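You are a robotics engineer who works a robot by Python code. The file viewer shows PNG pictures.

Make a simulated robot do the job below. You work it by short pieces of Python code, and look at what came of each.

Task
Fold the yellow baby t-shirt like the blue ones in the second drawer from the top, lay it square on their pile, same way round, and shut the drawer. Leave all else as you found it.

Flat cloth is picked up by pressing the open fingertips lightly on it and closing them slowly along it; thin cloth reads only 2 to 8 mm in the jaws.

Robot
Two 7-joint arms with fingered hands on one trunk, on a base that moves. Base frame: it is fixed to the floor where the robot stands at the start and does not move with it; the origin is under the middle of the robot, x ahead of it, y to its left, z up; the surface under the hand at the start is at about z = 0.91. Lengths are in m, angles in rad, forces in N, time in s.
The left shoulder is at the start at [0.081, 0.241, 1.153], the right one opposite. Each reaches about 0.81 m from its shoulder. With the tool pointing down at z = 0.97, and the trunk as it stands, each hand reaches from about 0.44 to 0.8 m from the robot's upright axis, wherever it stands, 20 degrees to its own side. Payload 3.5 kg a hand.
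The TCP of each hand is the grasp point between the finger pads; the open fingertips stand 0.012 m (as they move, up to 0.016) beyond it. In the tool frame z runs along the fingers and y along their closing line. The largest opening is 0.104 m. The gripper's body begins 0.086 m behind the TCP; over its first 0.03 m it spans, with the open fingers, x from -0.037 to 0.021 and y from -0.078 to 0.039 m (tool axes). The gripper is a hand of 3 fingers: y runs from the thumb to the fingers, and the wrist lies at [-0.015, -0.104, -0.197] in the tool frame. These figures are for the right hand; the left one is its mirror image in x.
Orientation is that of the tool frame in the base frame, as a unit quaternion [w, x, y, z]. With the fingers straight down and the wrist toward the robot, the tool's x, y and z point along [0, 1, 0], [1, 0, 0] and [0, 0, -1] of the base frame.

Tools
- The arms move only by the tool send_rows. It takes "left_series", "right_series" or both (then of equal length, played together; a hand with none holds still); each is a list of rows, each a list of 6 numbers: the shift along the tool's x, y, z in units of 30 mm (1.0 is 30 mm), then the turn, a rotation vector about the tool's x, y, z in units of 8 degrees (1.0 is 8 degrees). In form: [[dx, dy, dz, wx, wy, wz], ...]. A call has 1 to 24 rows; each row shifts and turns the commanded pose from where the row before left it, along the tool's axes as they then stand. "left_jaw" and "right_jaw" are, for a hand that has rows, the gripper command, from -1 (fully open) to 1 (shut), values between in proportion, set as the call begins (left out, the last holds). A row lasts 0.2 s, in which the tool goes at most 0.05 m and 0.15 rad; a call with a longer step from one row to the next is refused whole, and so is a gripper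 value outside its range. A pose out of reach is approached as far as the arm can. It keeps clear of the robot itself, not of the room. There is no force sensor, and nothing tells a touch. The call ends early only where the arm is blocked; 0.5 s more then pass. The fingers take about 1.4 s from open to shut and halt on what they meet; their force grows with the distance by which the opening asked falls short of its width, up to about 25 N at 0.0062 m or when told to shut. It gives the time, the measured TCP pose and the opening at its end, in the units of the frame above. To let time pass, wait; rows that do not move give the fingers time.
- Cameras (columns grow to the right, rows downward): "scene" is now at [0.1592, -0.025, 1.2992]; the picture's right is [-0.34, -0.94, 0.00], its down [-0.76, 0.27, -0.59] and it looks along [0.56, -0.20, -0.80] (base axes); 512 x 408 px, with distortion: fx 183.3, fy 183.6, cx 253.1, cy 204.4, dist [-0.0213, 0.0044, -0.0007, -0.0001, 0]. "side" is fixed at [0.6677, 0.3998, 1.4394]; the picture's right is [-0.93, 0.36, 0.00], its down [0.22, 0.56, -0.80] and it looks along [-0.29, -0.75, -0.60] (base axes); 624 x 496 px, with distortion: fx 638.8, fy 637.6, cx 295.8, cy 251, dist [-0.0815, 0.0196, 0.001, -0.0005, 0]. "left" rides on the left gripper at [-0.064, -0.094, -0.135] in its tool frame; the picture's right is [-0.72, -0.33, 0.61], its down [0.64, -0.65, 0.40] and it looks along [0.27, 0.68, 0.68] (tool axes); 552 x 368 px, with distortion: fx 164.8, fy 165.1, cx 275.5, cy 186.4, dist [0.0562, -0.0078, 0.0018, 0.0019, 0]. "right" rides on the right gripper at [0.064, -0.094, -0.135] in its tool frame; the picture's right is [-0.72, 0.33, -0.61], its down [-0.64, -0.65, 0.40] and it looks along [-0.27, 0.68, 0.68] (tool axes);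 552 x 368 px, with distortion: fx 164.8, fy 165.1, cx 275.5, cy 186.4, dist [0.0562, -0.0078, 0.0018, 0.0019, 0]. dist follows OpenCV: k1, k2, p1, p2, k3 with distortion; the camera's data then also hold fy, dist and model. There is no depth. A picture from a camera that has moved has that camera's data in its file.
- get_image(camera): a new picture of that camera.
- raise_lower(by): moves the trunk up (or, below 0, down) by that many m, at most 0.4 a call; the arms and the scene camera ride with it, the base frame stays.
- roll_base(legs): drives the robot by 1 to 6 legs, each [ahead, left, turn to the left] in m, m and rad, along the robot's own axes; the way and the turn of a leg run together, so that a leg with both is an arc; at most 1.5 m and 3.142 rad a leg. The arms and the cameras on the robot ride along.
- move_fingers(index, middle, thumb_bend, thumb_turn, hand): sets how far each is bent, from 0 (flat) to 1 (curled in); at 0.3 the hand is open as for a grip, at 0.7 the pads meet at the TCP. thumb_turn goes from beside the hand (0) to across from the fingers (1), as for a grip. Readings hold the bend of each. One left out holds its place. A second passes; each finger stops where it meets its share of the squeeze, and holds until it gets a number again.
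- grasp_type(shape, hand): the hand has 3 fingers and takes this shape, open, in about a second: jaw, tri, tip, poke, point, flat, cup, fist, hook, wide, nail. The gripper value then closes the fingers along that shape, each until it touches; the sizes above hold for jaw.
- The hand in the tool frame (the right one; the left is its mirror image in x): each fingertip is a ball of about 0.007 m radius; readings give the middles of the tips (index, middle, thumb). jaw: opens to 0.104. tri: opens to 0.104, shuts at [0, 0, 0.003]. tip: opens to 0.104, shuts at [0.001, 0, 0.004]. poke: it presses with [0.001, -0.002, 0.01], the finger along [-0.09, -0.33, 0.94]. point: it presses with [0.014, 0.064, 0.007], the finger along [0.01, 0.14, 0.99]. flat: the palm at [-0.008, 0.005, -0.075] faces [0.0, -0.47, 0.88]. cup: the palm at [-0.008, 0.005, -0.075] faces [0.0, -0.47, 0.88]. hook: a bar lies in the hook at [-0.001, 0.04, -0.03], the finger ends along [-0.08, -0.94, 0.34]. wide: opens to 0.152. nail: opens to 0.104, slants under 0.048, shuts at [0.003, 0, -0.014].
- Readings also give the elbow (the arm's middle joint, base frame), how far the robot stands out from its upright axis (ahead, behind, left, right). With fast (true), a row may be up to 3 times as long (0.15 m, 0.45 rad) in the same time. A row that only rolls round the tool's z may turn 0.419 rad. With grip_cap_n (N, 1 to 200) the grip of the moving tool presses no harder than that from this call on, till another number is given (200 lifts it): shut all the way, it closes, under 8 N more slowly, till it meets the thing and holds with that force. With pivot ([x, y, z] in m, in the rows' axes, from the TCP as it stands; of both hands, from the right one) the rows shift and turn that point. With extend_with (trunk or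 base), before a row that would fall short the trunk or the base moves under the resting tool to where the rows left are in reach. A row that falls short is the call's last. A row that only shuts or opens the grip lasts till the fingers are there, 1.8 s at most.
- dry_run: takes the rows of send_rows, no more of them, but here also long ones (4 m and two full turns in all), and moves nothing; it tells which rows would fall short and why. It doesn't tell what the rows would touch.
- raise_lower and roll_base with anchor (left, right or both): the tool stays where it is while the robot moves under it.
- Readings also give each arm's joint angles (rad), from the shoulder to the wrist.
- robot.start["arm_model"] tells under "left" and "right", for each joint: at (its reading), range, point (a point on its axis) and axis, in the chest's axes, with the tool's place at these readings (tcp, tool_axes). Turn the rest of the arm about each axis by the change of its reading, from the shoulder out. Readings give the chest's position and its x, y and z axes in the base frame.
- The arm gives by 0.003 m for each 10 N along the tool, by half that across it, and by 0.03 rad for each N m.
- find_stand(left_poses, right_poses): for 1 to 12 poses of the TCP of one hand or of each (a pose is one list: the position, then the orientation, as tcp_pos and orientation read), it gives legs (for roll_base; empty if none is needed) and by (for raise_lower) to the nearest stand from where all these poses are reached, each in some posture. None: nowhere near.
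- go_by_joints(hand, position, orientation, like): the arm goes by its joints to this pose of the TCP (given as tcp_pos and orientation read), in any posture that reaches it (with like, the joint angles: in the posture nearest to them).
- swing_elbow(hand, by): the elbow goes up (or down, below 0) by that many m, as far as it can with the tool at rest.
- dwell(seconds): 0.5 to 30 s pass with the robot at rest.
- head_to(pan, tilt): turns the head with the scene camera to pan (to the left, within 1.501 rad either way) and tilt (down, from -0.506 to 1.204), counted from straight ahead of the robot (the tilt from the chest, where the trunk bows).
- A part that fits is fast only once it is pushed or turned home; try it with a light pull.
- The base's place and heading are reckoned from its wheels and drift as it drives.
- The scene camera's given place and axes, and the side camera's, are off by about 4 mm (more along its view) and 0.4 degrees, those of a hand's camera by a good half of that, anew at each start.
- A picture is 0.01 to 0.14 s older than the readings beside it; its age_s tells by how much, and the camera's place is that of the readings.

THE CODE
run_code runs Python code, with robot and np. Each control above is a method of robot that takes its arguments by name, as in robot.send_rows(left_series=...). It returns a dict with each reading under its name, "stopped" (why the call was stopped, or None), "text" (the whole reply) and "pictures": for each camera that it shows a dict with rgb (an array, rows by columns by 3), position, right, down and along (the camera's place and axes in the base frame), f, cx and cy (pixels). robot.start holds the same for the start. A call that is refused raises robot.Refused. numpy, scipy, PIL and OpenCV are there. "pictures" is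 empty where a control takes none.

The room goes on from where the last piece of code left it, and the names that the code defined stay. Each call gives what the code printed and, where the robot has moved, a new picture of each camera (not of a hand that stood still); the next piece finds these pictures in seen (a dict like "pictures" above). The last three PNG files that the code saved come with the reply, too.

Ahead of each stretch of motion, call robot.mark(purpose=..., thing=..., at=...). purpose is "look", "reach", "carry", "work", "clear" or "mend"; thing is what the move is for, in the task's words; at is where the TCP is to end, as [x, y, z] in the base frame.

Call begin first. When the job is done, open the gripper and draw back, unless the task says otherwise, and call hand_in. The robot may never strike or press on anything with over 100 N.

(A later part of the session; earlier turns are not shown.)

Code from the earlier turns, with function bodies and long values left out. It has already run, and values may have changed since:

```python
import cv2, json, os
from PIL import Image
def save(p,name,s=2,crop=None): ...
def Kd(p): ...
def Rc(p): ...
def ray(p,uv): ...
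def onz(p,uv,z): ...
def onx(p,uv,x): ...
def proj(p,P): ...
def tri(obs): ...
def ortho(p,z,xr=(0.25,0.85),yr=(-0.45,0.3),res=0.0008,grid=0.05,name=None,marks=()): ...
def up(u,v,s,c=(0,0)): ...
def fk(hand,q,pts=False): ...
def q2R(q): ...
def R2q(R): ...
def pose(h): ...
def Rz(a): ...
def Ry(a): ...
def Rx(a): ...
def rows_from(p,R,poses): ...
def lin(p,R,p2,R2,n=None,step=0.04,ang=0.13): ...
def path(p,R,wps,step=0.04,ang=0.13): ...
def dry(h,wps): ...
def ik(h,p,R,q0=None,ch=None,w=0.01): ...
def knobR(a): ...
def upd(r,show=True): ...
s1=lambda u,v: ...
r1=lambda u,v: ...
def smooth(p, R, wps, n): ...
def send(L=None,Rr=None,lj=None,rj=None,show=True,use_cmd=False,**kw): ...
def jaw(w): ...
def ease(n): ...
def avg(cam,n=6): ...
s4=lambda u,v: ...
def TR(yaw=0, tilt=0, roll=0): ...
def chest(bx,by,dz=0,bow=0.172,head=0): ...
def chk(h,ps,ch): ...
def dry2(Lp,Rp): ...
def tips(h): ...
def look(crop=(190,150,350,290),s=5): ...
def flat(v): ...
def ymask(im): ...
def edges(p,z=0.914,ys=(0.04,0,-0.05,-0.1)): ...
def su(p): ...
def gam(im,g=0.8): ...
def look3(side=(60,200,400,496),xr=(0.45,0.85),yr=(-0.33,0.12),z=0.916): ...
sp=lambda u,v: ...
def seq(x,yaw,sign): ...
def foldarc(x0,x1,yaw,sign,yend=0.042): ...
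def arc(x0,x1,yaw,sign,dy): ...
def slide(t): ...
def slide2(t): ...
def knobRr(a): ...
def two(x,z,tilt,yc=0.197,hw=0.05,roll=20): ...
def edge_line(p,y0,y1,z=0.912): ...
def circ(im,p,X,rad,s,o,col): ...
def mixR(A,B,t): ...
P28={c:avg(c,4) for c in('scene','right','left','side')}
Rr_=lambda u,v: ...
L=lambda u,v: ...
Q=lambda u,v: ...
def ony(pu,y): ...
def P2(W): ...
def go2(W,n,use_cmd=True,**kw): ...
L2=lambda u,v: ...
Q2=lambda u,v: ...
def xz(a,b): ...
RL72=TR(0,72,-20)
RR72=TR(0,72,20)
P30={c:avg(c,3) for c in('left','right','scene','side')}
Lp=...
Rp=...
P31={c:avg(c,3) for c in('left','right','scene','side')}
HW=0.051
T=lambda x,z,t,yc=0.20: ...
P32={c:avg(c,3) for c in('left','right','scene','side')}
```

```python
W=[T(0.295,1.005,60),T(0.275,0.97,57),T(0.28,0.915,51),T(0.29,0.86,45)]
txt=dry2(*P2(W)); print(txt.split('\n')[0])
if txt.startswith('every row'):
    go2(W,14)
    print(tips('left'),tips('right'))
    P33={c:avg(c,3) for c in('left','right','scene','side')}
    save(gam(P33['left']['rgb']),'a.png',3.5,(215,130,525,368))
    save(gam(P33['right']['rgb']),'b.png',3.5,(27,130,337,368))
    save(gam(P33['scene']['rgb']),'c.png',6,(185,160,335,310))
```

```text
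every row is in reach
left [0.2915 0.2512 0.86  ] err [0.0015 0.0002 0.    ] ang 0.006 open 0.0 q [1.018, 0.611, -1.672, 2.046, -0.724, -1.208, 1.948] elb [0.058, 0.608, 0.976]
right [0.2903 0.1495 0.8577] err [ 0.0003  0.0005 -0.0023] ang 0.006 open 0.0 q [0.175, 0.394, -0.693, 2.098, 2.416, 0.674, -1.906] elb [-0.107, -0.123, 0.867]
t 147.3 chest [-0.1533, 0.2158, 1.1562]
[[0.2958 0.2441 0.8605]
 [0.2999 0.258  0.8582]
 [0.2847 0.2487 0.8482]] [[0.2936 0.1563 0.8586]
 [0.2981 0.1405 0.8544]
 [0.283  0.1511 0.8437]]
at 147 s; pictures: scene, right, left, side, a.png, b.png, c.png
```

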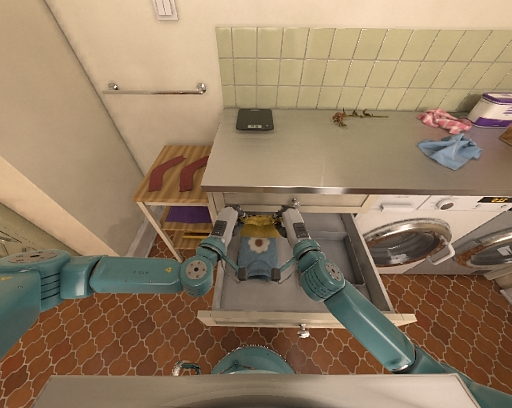

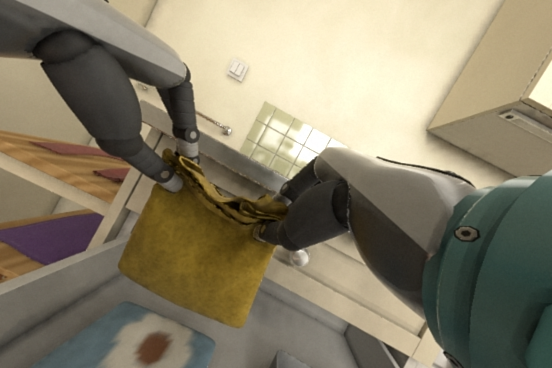

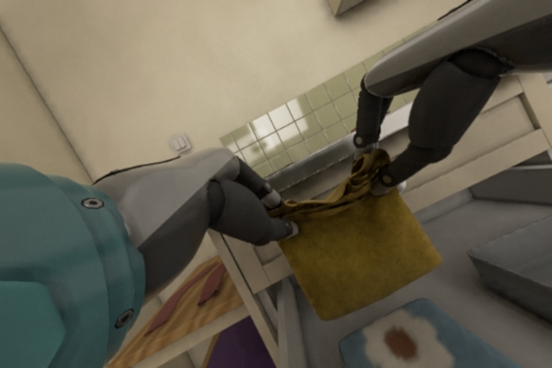

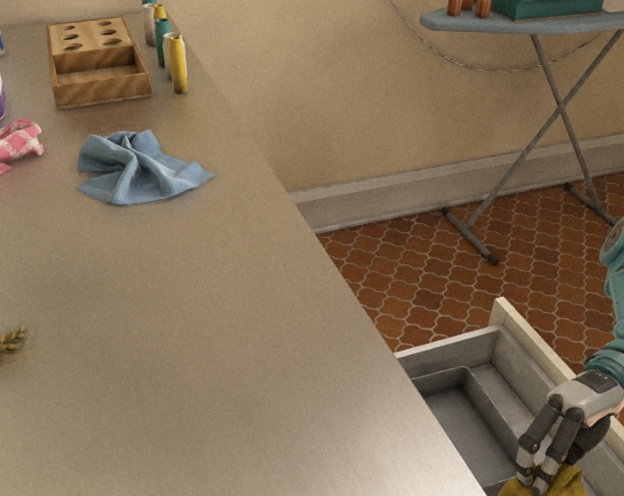

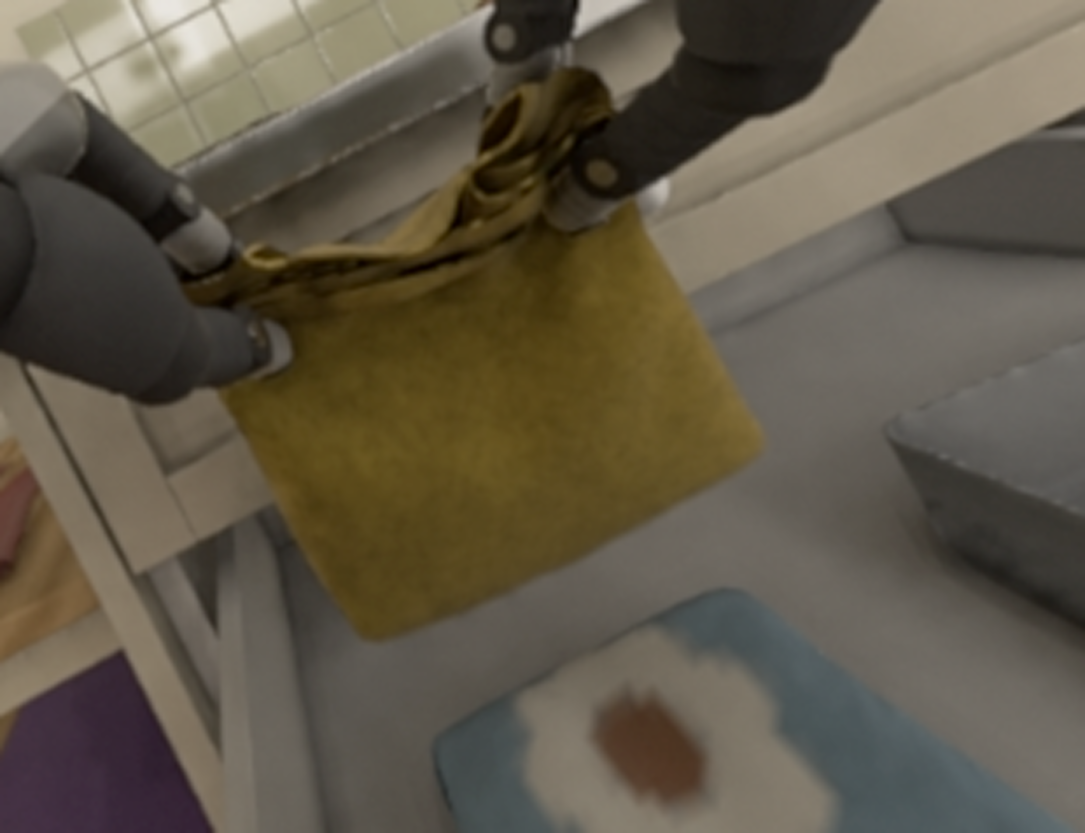

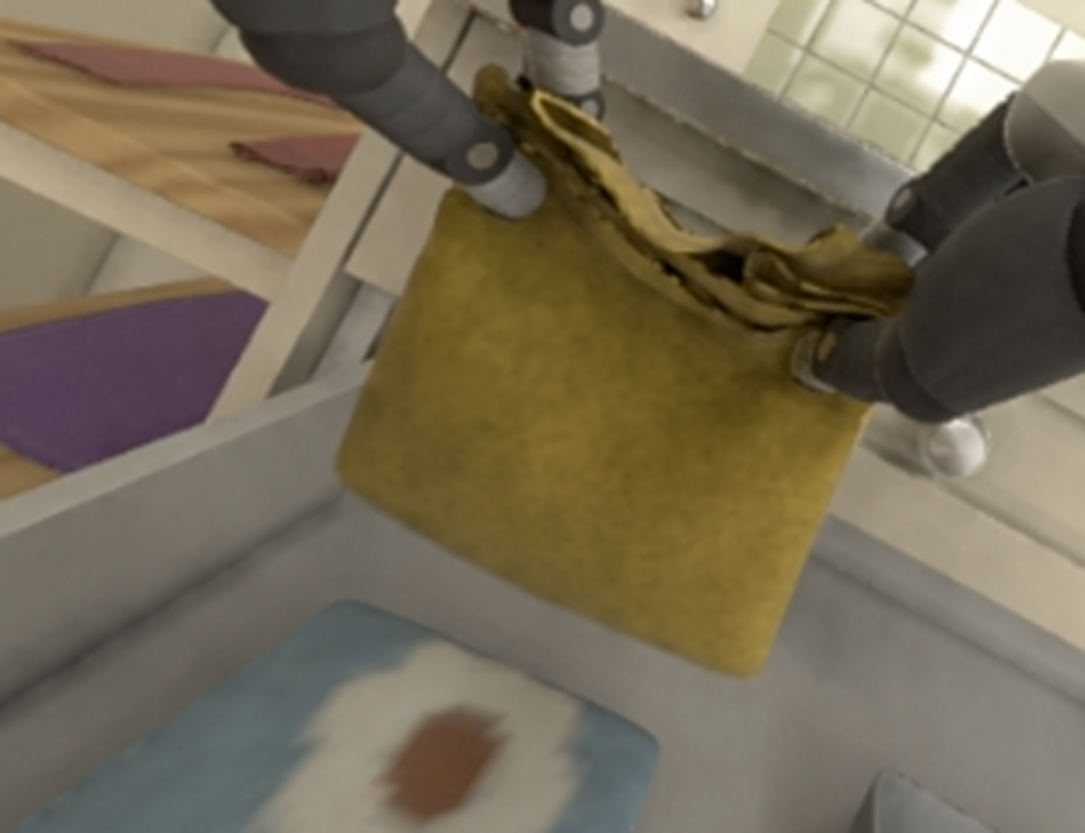

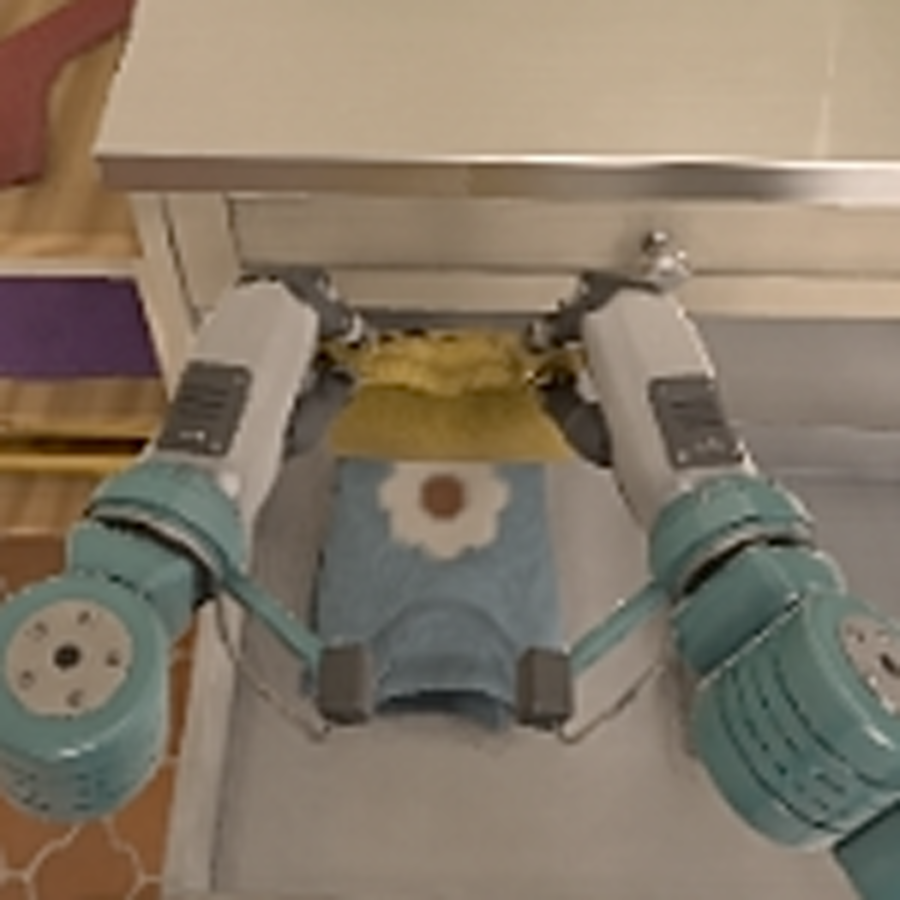

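```python
L3=lambda u,v:(P33['left'],up(u,v,3.5,(215,130)))
Q3=lambda u,v:(P33['right'],up(u,v,3.5,(27,130)))
print('Y left',tri([L3(372,640),Q3(337,472)]))
print('Y right',tri([L3(764,447),Q3(755,676)]))
print('B left',tri([L3(436,745),Q3(340,602)]))
print('B right',tri([L3(735,590),Q3(658,740)]))
print('B flower',tri([L3(650,745),Q3(443,762)]))
ortho(dict(P33['left'],rgb=gam(P33['left']['rgb'])),0.655,xr=(0.22,0.42),yr=(0.08,0.32),res=0.0003,grid=0.02,name='a.png')
ortho(dict(P33['right'],rgb=gam(P33['right']['rgb'])),0.655,xr=(0.22,0.42),yr=(0.08,0.32),res=0.0003,grid=0.02,name='b.png')
ortho(dict(P28['scene'],rgb=gam(P28['scene']['rgb'])),0.655,xr=(0.14,0.42),yr=(0.06,0.34),res=0.0003,grid=0.02,name='c.png')
```

```text
Y left (array([0.2918, 0.2593, 0.7525]), [0.0022, 0.0022])
Y right (array([0.3059, 0.1213, 0.7393]), [0.0027, 0.0027])
B left (array([0.3377, 0.2608, 0.6714]), [0.0016, 0.0016])
B right (array([0.343 , 0.1334, 0.6679]), [0.0011, 0.0011])
B flower (array([0.3092, 0.1968, 0.6697]), [0.002, 0.002])
at 147 s; pictures: a.png, b.png, c.png
```

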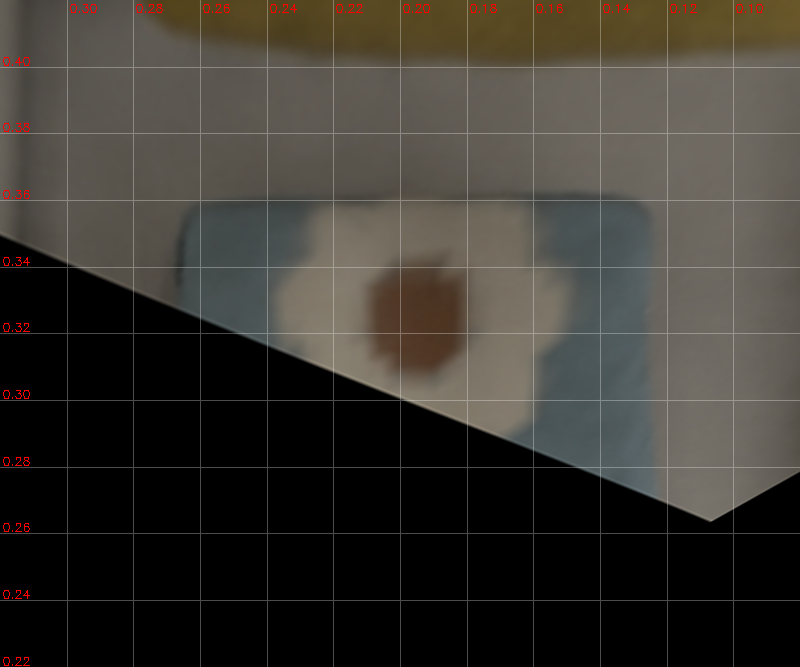

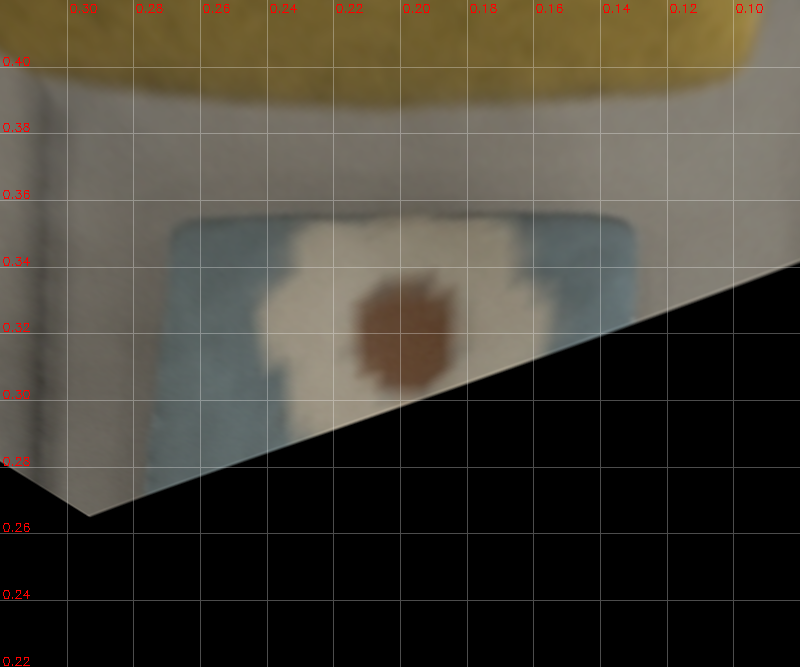

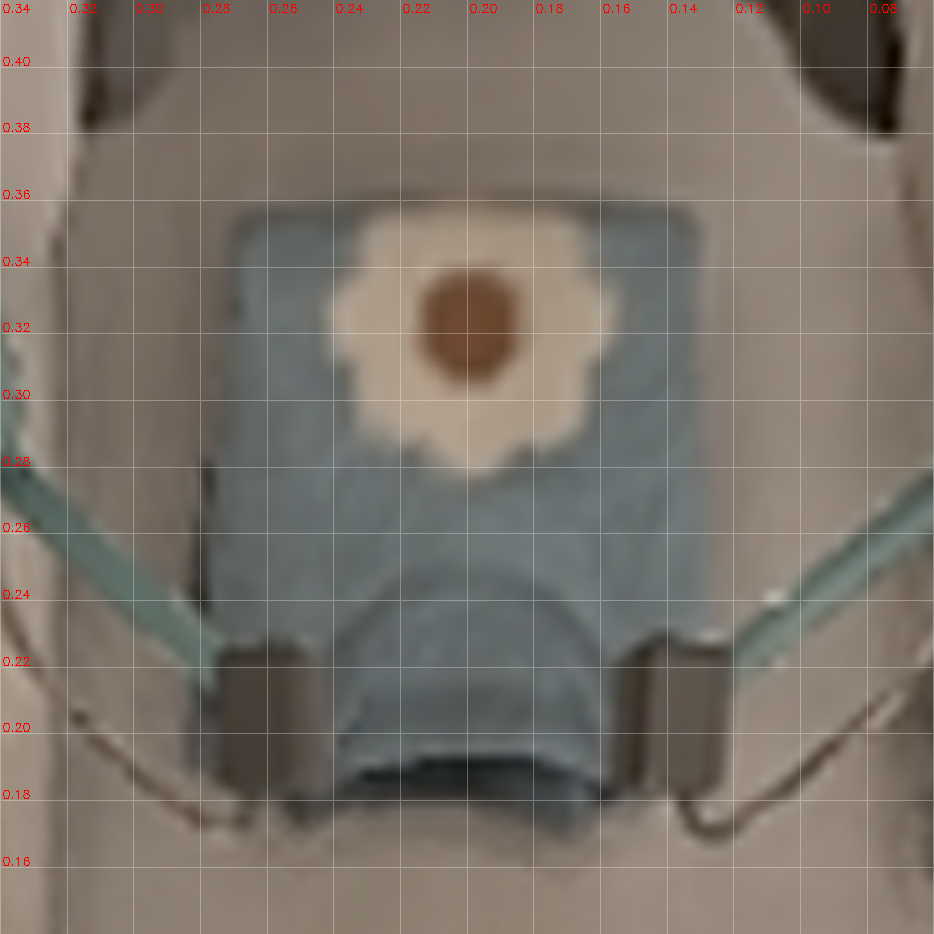

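```python
S3=lambda u,v:(P33['scene'],up(u,v,6,(185,160)))
print('Y left',tri([L3(372,640),Q3(337,472),S3(330,455)]))
print('Y right',tri([L3(764,447),Q3(755,676),S3(578,460)]))
print('B flower',tri([L3(650,745),Q3(443,762),S3(443,497)]))
print(P33['left']['position'],P33['right']['position'],P33['scene']['position'])
def orthox(p,x,yr=(0.08,0.32),zr=(0.68,0.9),res=0.0004,grid=0.02):
    zs=np.arange(zr[1],zr[0],-res);ys=np.arange(yr[1],yr[0],-res);Y,Z=np.meshgrid(ys,zs)
    uv=proj(p,np.c_[np.full(Y.size,x),Y.ravel(),Z.ravel()]).astype(np.float32)
    im=cv2.remap(gam(p['rgb']),uv[:,0].reshape(Y.shape),uv[:,1].reshape(Y.shape),cv2.INTER_CUBIC);ov=im.copy()
    for z in np.arange(np.ceil(zr[0]/grid)*grid,zr[1],grid):
        r=int(round((zr[1]-z)/res));cv2.line(ov,(0,r),(im.shape[1],r),(255,255,255),1)
        for a in(im,ov):cv2.putText(a,'%.2f'%z,(2,r-2),0,0.4,(255,0,0),1)
    for y in np.arange(np.ceil(yr[0]/grid)*grid,yr[1],grid):
        c=int(round((yr[1]-y)/res));cv2.line(ov,(c,0),(c,im.shape[0]),(255,255,255),1)
        for a in(im,ov):cv2.putText(a,'%.2f'%y,(c+2,12),0,0.4,(255,0,0),1)
    return cv2.addWeighted(im,0.7,ov,0.3,0)
Image.fromarray(np.hstack([orthox(P33['left'],0.31),orthox(P33['right'],0.31)])).save('a.png')
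Image.fromarray(orthox(P33['scene'],0.31)).save('b.png')
```

```text
Y left (array([0.2976, 0.2634, 0.7472]), [0.0042, 0.0021, 0.0043])
Y right (array([0.2989, 0.123 , 0.744 ]), [0.0042, 0.0016, 0.0028])
B flower (array([0.3149, 0.1974, 0.664 ]), [0.0022, 0.0027, 0.0021])
[0.119  0.2414 0.8977] [0.1184 0.1688 0.8967] [-0.0467  0.2167  1.3058]
at 147 s; pictures: a.png, b.png
```

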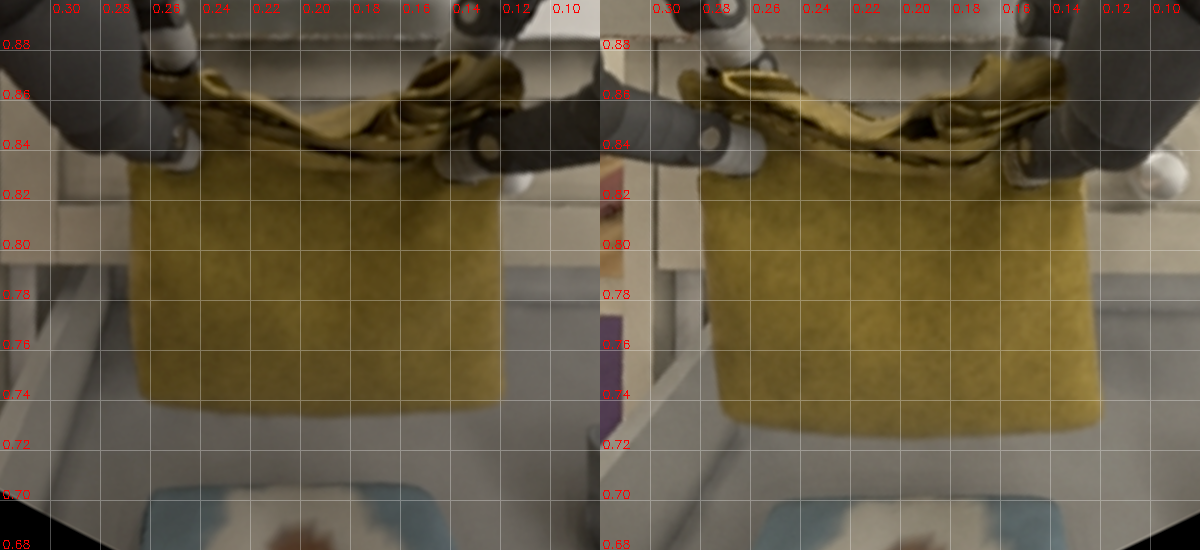

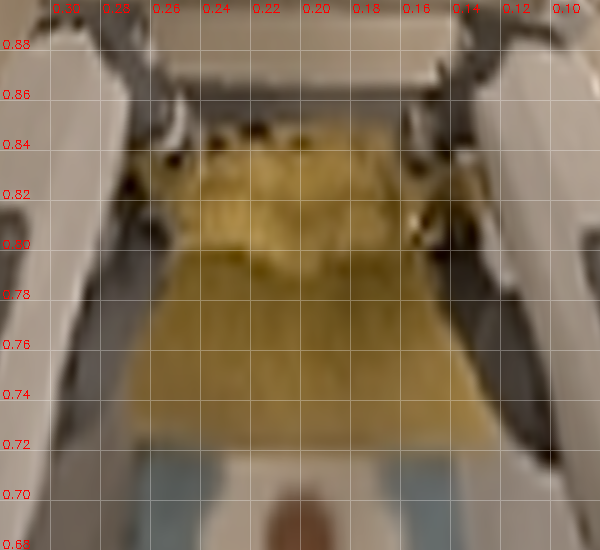

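```python
W=[T(0.32,0.835,37,0.202),T(0.345,0.80,28,0.204)]
W2=[T(0.335,0.783,26,0.204),T(0.30,0.77,24,0.203),T(0.27,0.75,22,0.202),T(0.248,0.722,22,0.201),T(0.228,0.68,22,0.201)]
txt=dry2(*P2(W+W2)); print(txt.split('\n')[0])
if txt.startswith('every row'):
    go2(W,8)
    print(tips('left'),tips('right'))
    P34={c:avg(c,3) for c in('left','right','scene')}
    save(gam(P34['left']['rgb']),'a.png',3.5,(215,130,525,368))
    save(gam(P34['right']['rgb']),'b.png',3.5,(27,130,337,368))
    save(gam(P34['scene']['rgb']),'c.png',6,(185,160,335,310))
```

```text
every row is in reach
left [0.3465 0.2554 0.7997] err [ 0.0015  0.0004 -0.0003] ang 0.004 open 0.0 q [1.117, 0.553, -1.632, 1.785, -0.311, -0.951, 1.932] elb [0.082, 0.593, 0.993]
right [0.3446 0.1531 0.7973] err [-0.0004  0.0001 -0.0027] ang 0.005 open 0.0 q [0.478, 0.415, -0.808, 1.836, 2.857, 0.803, -1.941] elb [-0.026, -0.126, 0.888]
t 149.7 chest [-0.1535, 0.2158, 1.1567]
[[0.3505 0.2481 0.8   ]
 [0.354  0.2622 0.7955]
 [0.3365 0.253  0.7904]] [[0.3481 0.1599 0.7973]
 [0.35   0.1428 0.7918]
 [0.3335 0.1549 0.7861]]
at 150 s; pictures: scene, right, left, side, a.png, b.png, c.png
```

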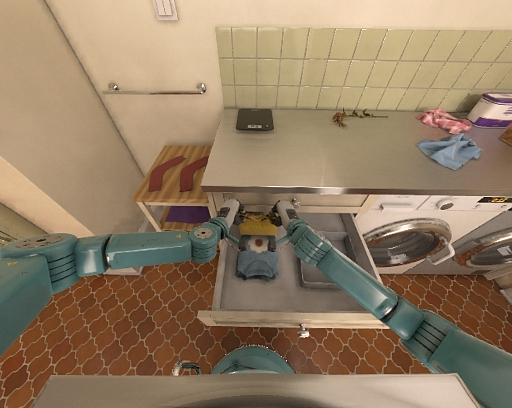

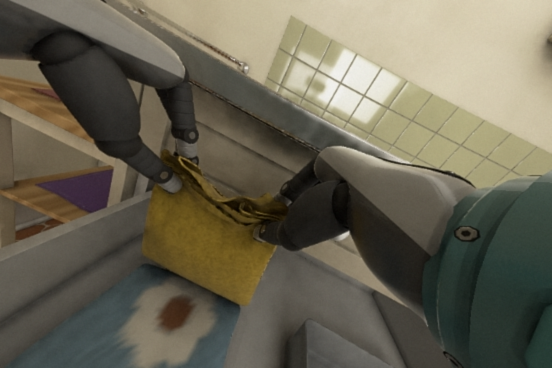

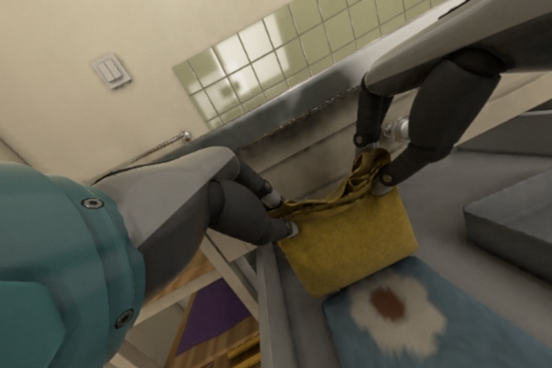

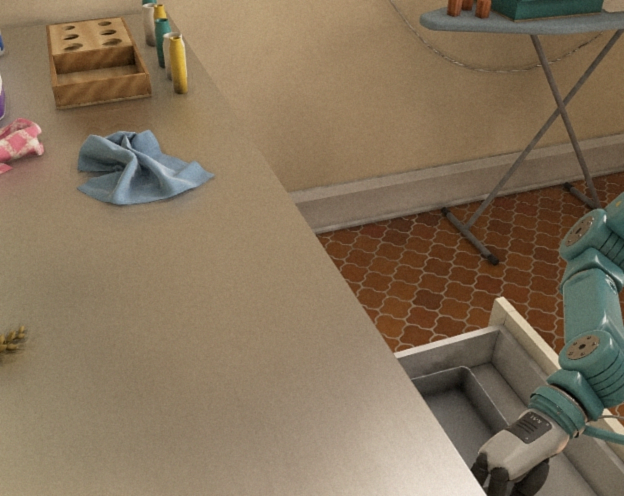

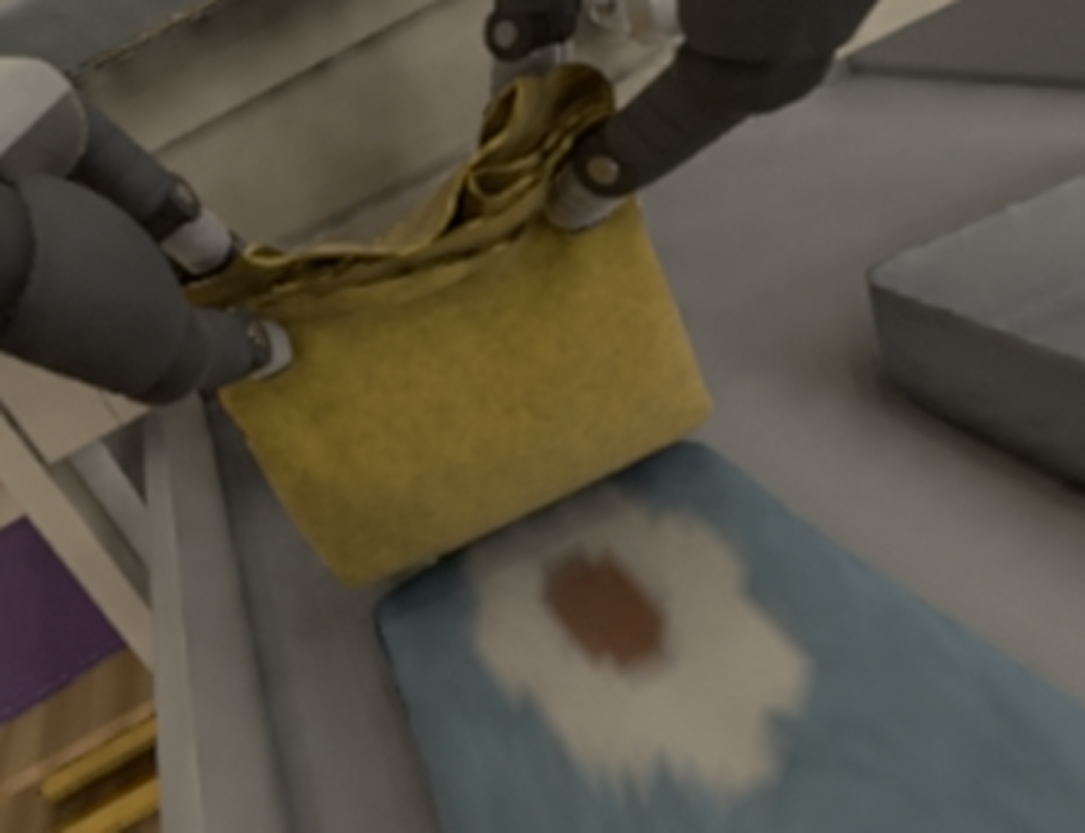

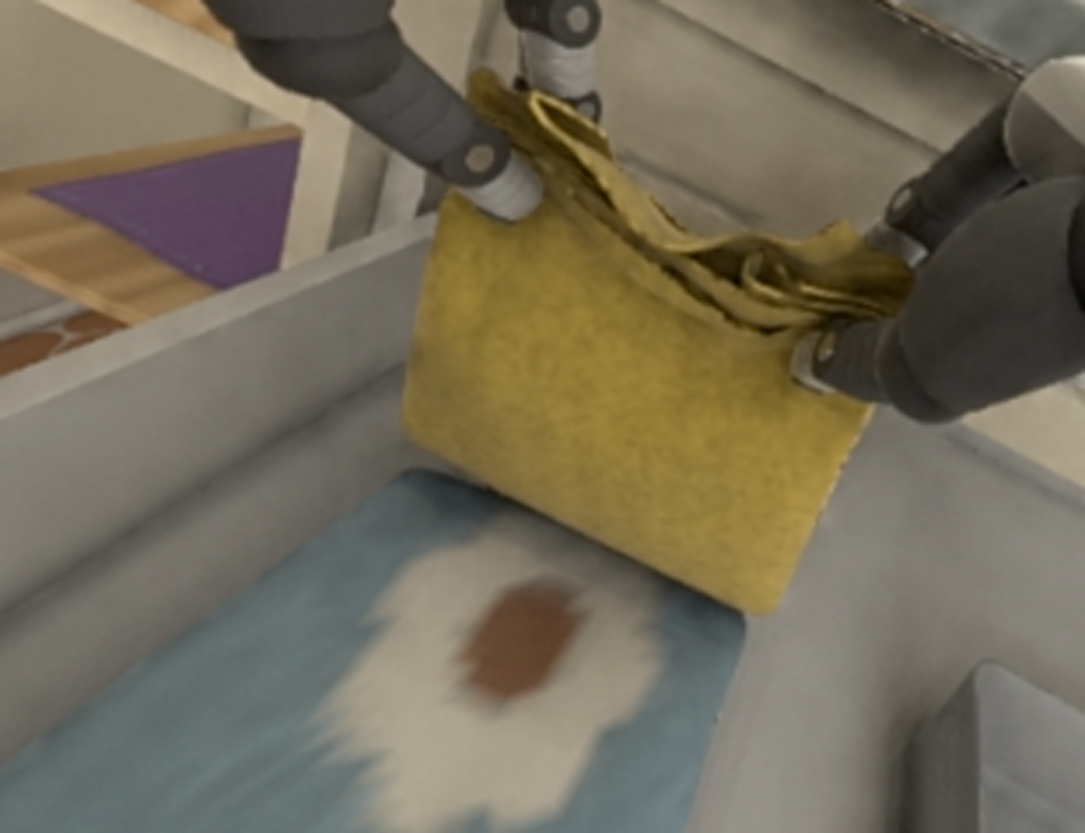

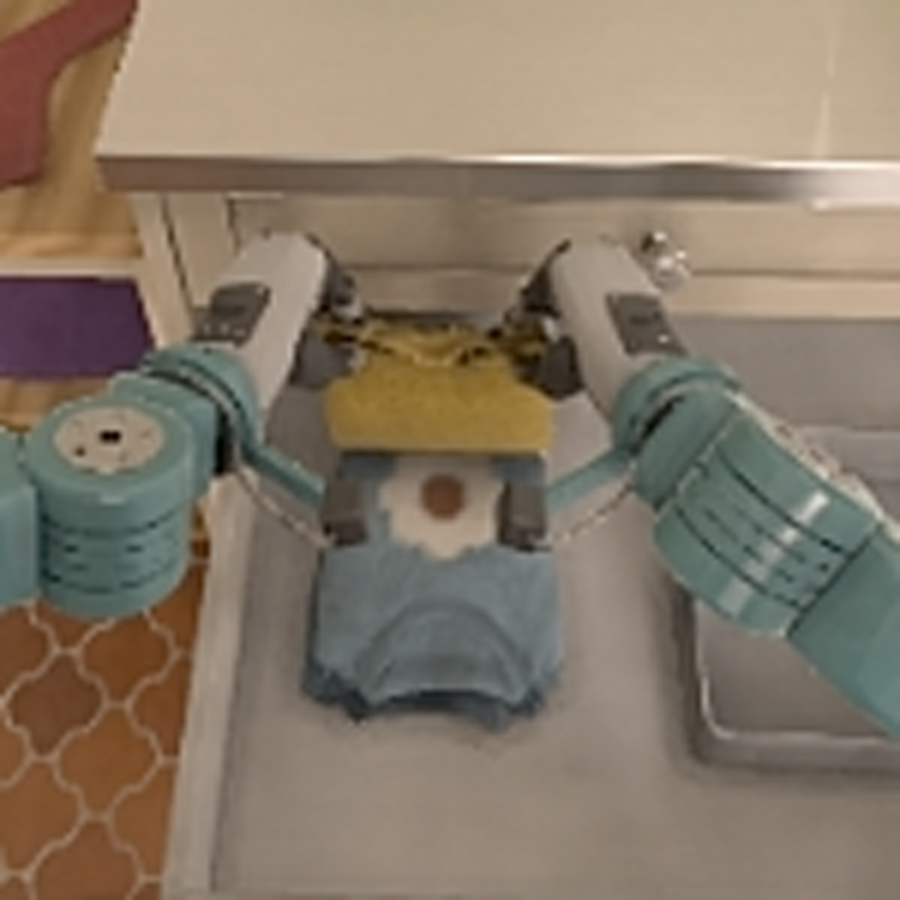

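```python
L4=lambda u,v:(P34['left'],up(u,v,3.5,(215,130)))
Q4=lambda u,v:(P34['right'],up(u,v,3.5,(27,130)))
S4=lambda u,v:(P34['scene'],up(u,v,6,(185,160)))
print('Y left',tri([L4(355,588),Q4(403,435),S4(335,448)]))
print('Y right',tri([L4(712,412),Q4(768,615),S4(552,448)]))
print('B left',tri([L4(378,603),Q4(408,470),S4(340,455)]))
print('B right',tri([L4(697,442),Q4(746,620),S4(543,455)]))
print('flower',tri([L4(604,607),Q4(522,640),S4(443,497)]))
print('flower from two hand views',tri([L4(604,607),Q4(522,640),L3(650,745),Q3(443,762)]))
W2=[T(0.338,0.782,28,0.204),T(0.305,0.771,27,0.203),T(0.274,0.752,25,0.202),T(0.25,0.724,23,0.201),T(0.23,0.68,22,0.201)]
print(dry2(*P2(W2)))
```

```text
Y left (array([0.3428, 0.2676, 0.6817]), [0.0033, 0.0012, 0.003])
Y right (array([0.3422, 0.1271, 0.6808]), [0.001, 0.0027, 0.0018])
B left (array([0.3472, 0.2645, 0.6638]), [0.0042, 0.0026, 0.004])
B right (array([0.3473, 0.1314, 0.6648]), [0.0005, 0.0017, 0.0012])
flower (array([0.3139, 0.1976, 0.6672]), [0.0016, 0.0024, 0.0017])
flower from two hand views (array([0.314 , 0.1967, 0.665 ]), [0.0025, 0.0013, 0.0017, 0.0028])
every row is in reach
left fingertips at the last pose, as now bent (base frame): [[0.234, 0.245, 0.68], [0.236, 0.259, 0.674], [0.219, 0.25, 0.672]]
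right fingertips at the last pose, as now bent (base frame): [[0.234, 0.157, 0.68], [0.236, 0.14, 0.675], [0.218, 0.151, 0.672]]
at 150 s; pictures: scene, side
```

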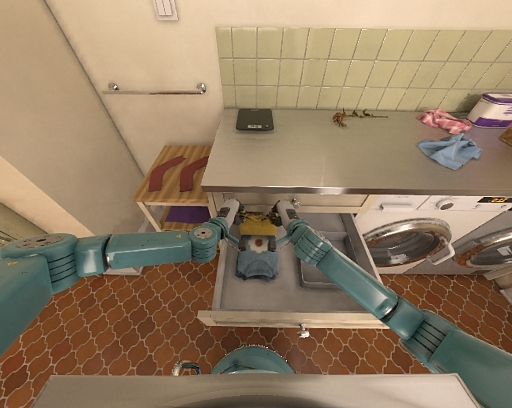

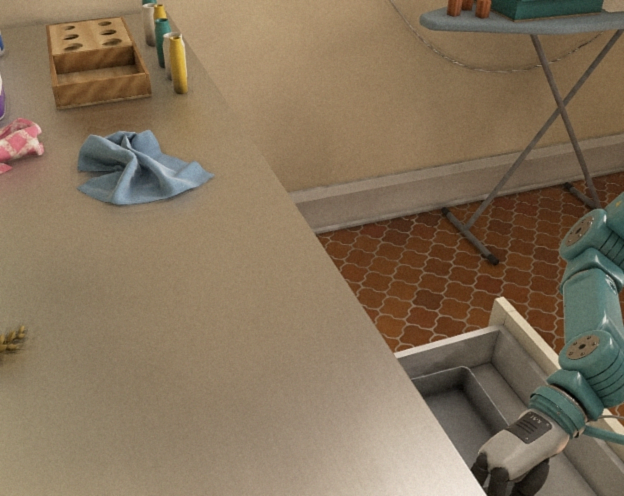

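```python
W=[T(0.344,0.783,28,0.204),T(0.32,0.775,28,0.204),T(0.29,0.762,27,0.203),T(0.265,0.742,25,0.202),T(0.244,0.713,23,0.202)]
go2(W,12)
print(tips('left'),tips('right'))
P35={c:avg(c,3) for c in('left','right','scene')}
save(gam(P35['left']['rgb']),'a.png',3.5,(215,130,525,368))
save(gam(P35['right']['rgb']),'b.png',3.5,(27,130,337,368))
ortho(dict(P35['scene'],rgb=gam(P35['scene']['rgb'])),0.675,xr=(0.14,0.42),yr=(0.06,0.34),res=0.0003,grid=0.02,name='c.png')
```

```text
left [0.2457 0.2532 0.7127] err [ 0.0017  0.0002 -0.0003] ang 0.002 open 0.0 q [0.89, 0.555, -1.719, 1.826, -0.525, -1.051, 2.044] elb [0.038, 0.593, 0.946]
right [0.2432 0.1507 0.7109] err [-0.0008 -0.0003 -0.0021] ang 0.005 open 0.0 q [0.164, 0.429, -0.808, 1.873, 2.595, 0.716, -1.801] elb [-0.113, -0.131, 0.87]
t 152.5 chest [-0.1534, 0.2158, 1.1567]
[[0.2497 0.2459 0.7126]
 [0.2528 0.26   0.7079]
 [0.235  0.2509 0.7043]] [[0.2467 0.1574 0.7106]
 [0.248  0.1404 0.7049]
 [0.2311 0.1525 0.7007]]
at 153 s; pictures: scene, right, left, side, a.png, b.png, c.png
```

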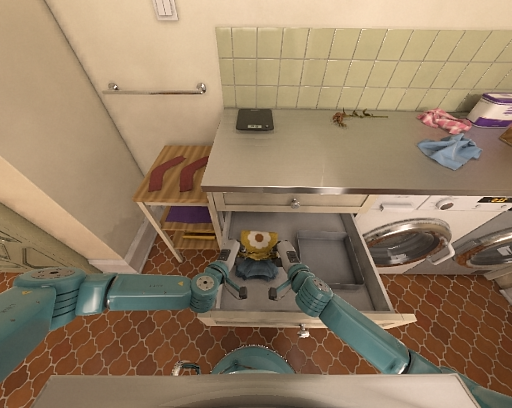

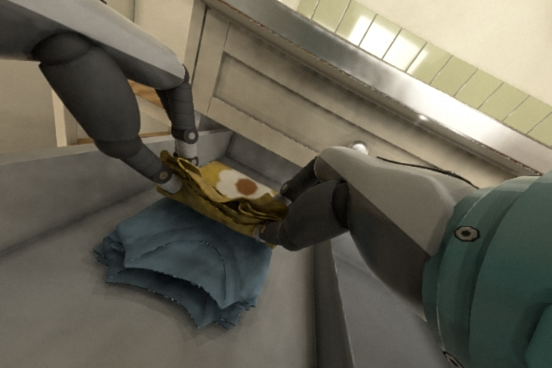

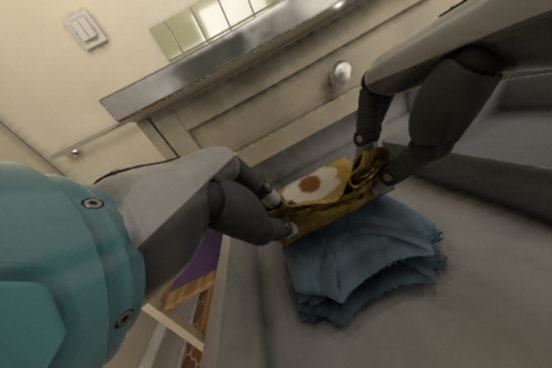

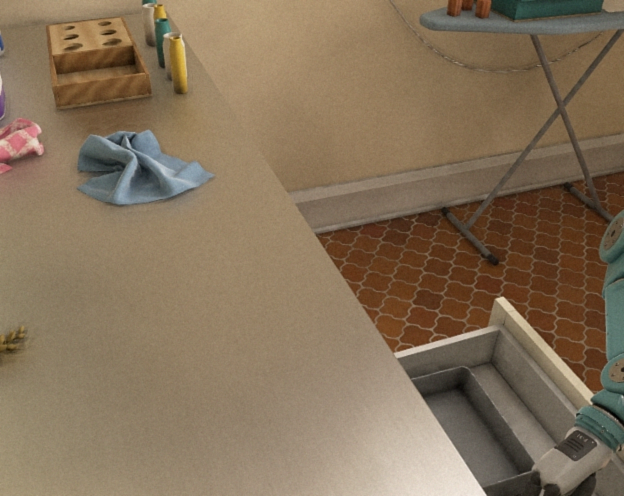

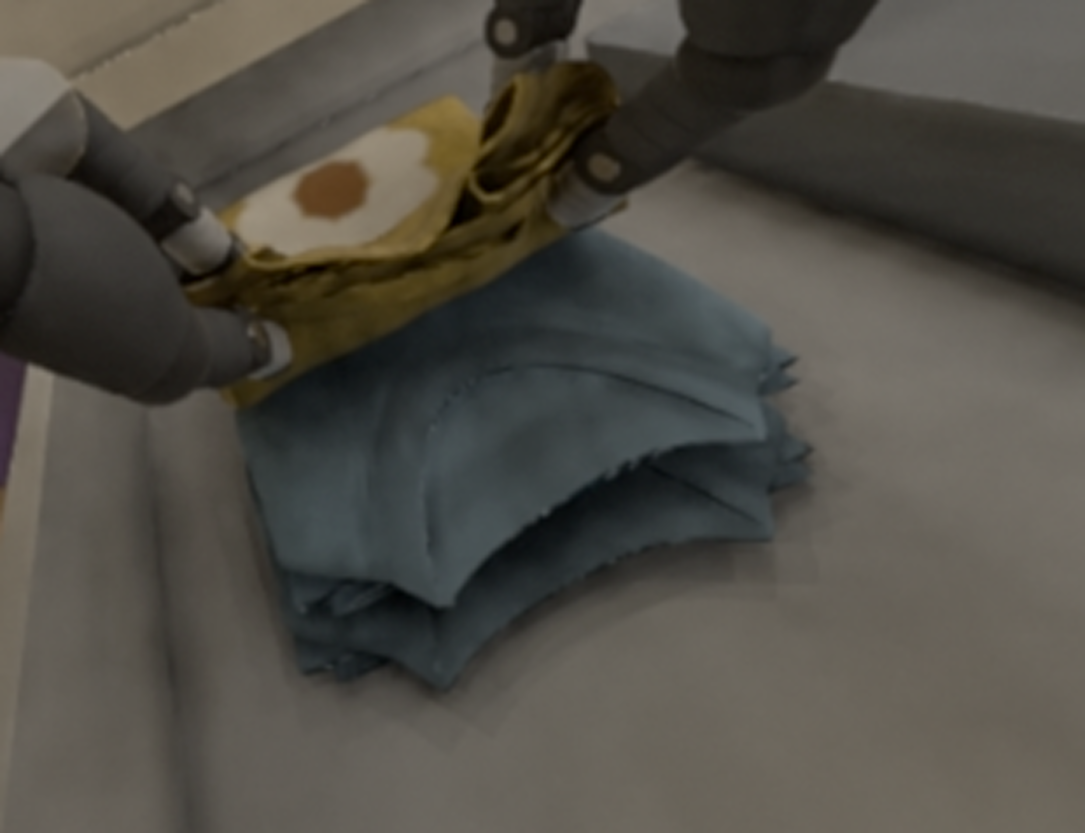

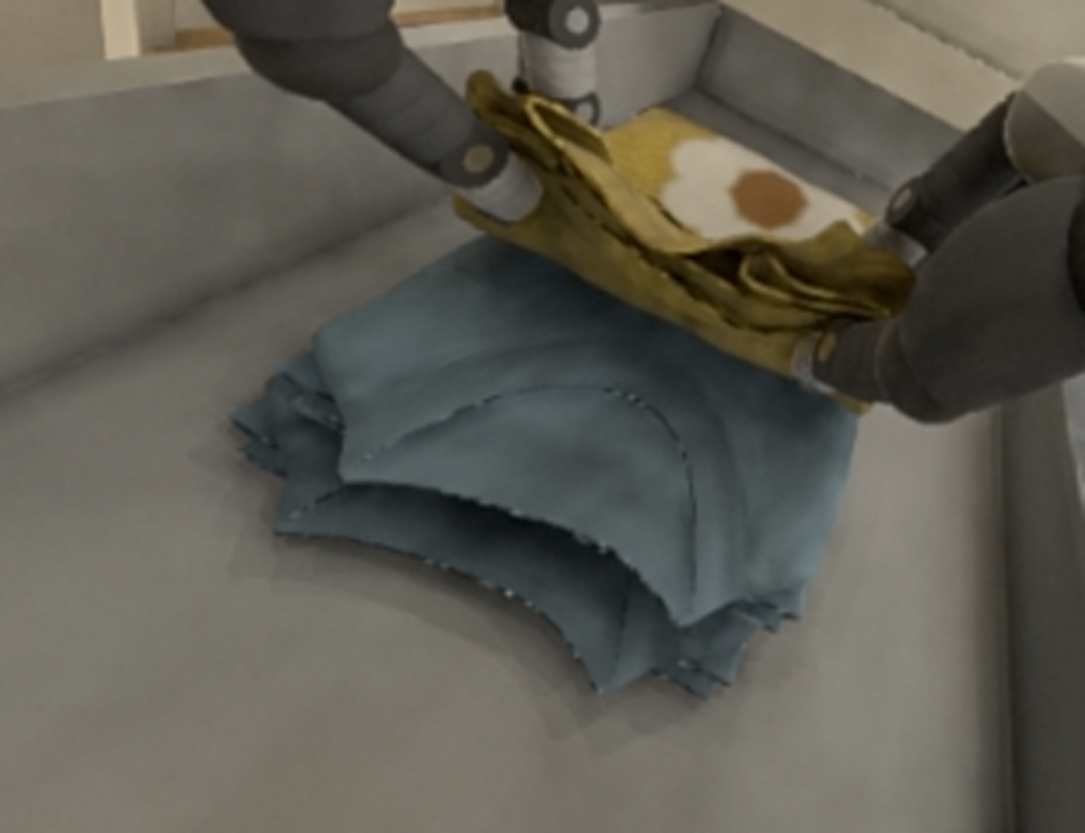

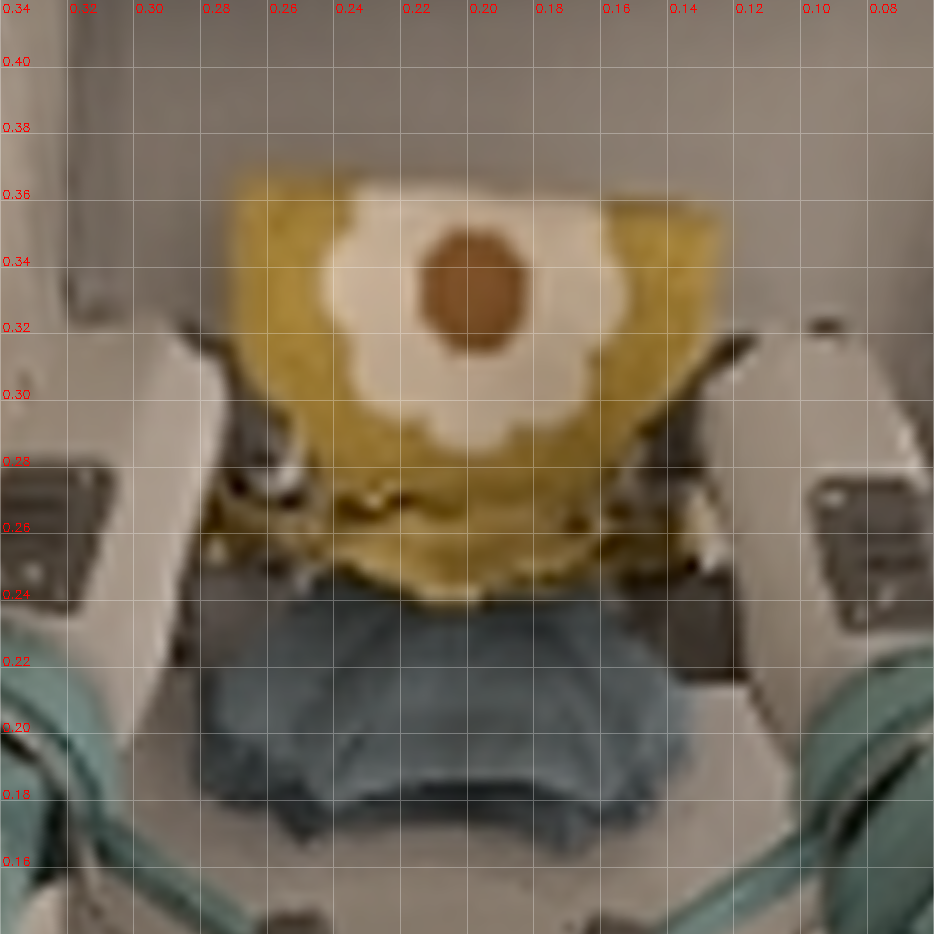

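```python
L5=lambda u,v:(P35['left'],up(u,v,3.5,(215,130)))
Q5=lambda u,v:(P35['right'],up(u,v,3.5,(27,130)))
for nm,a,b in(('tipL',(445,605),(340,475)),('tipR',(765,440),(680,627)),('shL',(285,570),(315,338)),('shR',(770,330),(803,585)),('low tipL',(445,688),(277,532)),('low tipR',(772,538),(600,693)),('Yflower',(331,188),(768,198))):
    print(nm,tri([L5(*a),Q5(*b)]))
def T2(x,z,t,yc=0.201):
    a,b=T(x,z,t,yc); return (a[0]+[-0.0015,0,0],a[1]),(b[0]+[0.0008,0,0.002],b[1])
go2([T2(0.234,0.697,22,0.2015),T2(0.227,0.683,22)],4)
print(tips('left'),tips('right'))
P36={c:avg(c,3) for c in('left','right','scene')}
save(gam(P36['left']['rgb']),'a.png',4,(215,130,475,338))
save(gam(P36['right']['rgb']),'b.png',4,(77,130,337,338))
ortho(dict(P36['scene'],rgb=gam(P36['scene']['rgb'])),0.682,xr=(0.14,0.42),yr=(0.06,0.34),res=0.0003,grid=0.02,name='c.png')
```

```text
tipL (array([0.1805, 0.2395, 0.6596]), [0.0013, 0.0013])
tipR (array([0.182 , 0.1572, 0.6571]), [0.0014, 0.0014])
shL (array([0.2047, 0.2722, 0.6604]), [0.0008, 0.0008])
shR (array([0.2018, 0.1316, 0.6592]), [0.0018, 0.0018])
low tipL (array([0.1777, 0.2486, 0.6373]), [0.0015, 0.0015])
low tipR (array([0.1739, 0.1668, 0.6391]), [0.0017, 0.0017])
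Yflower (array([0.3136, 0.1965, 0.696 ]), [0.0008, 0.0008])
left [0.2277 0.2525 0.6847] err [0.0022 0.0005 0.0017] ang 0.008 open 0.0 q [0.836, 0.532, -1.745, 1.763, -0.597, -1.044, 2.105] elb [0.028, 0.587, 0.934]
right [0.2276 0.1504 0.6858] err [-0.0002  0.0004  0.0008] ang 0.006 open 0.0 q [0.117, 0.415, -0.805, 1.819, 2.524, 0.663, -1.745] elb [-0.126, -0.127, 0.868]
t 153.8 chest [-0.1539, 0.216, 1.1565]
[[0.2304 0.2455 0.6841]
 [0.2347 0.2593 0.6798]
 [0.2159 0.2508 0.6763]] [[0.2311 0.1571 0.6854]
 [0.2323 0.1401 0.6797]
 [0.2154 0.1522 0.6758]]
at 154 s; pictures: scene, right, left, side, a.png, b.png, c.png
```

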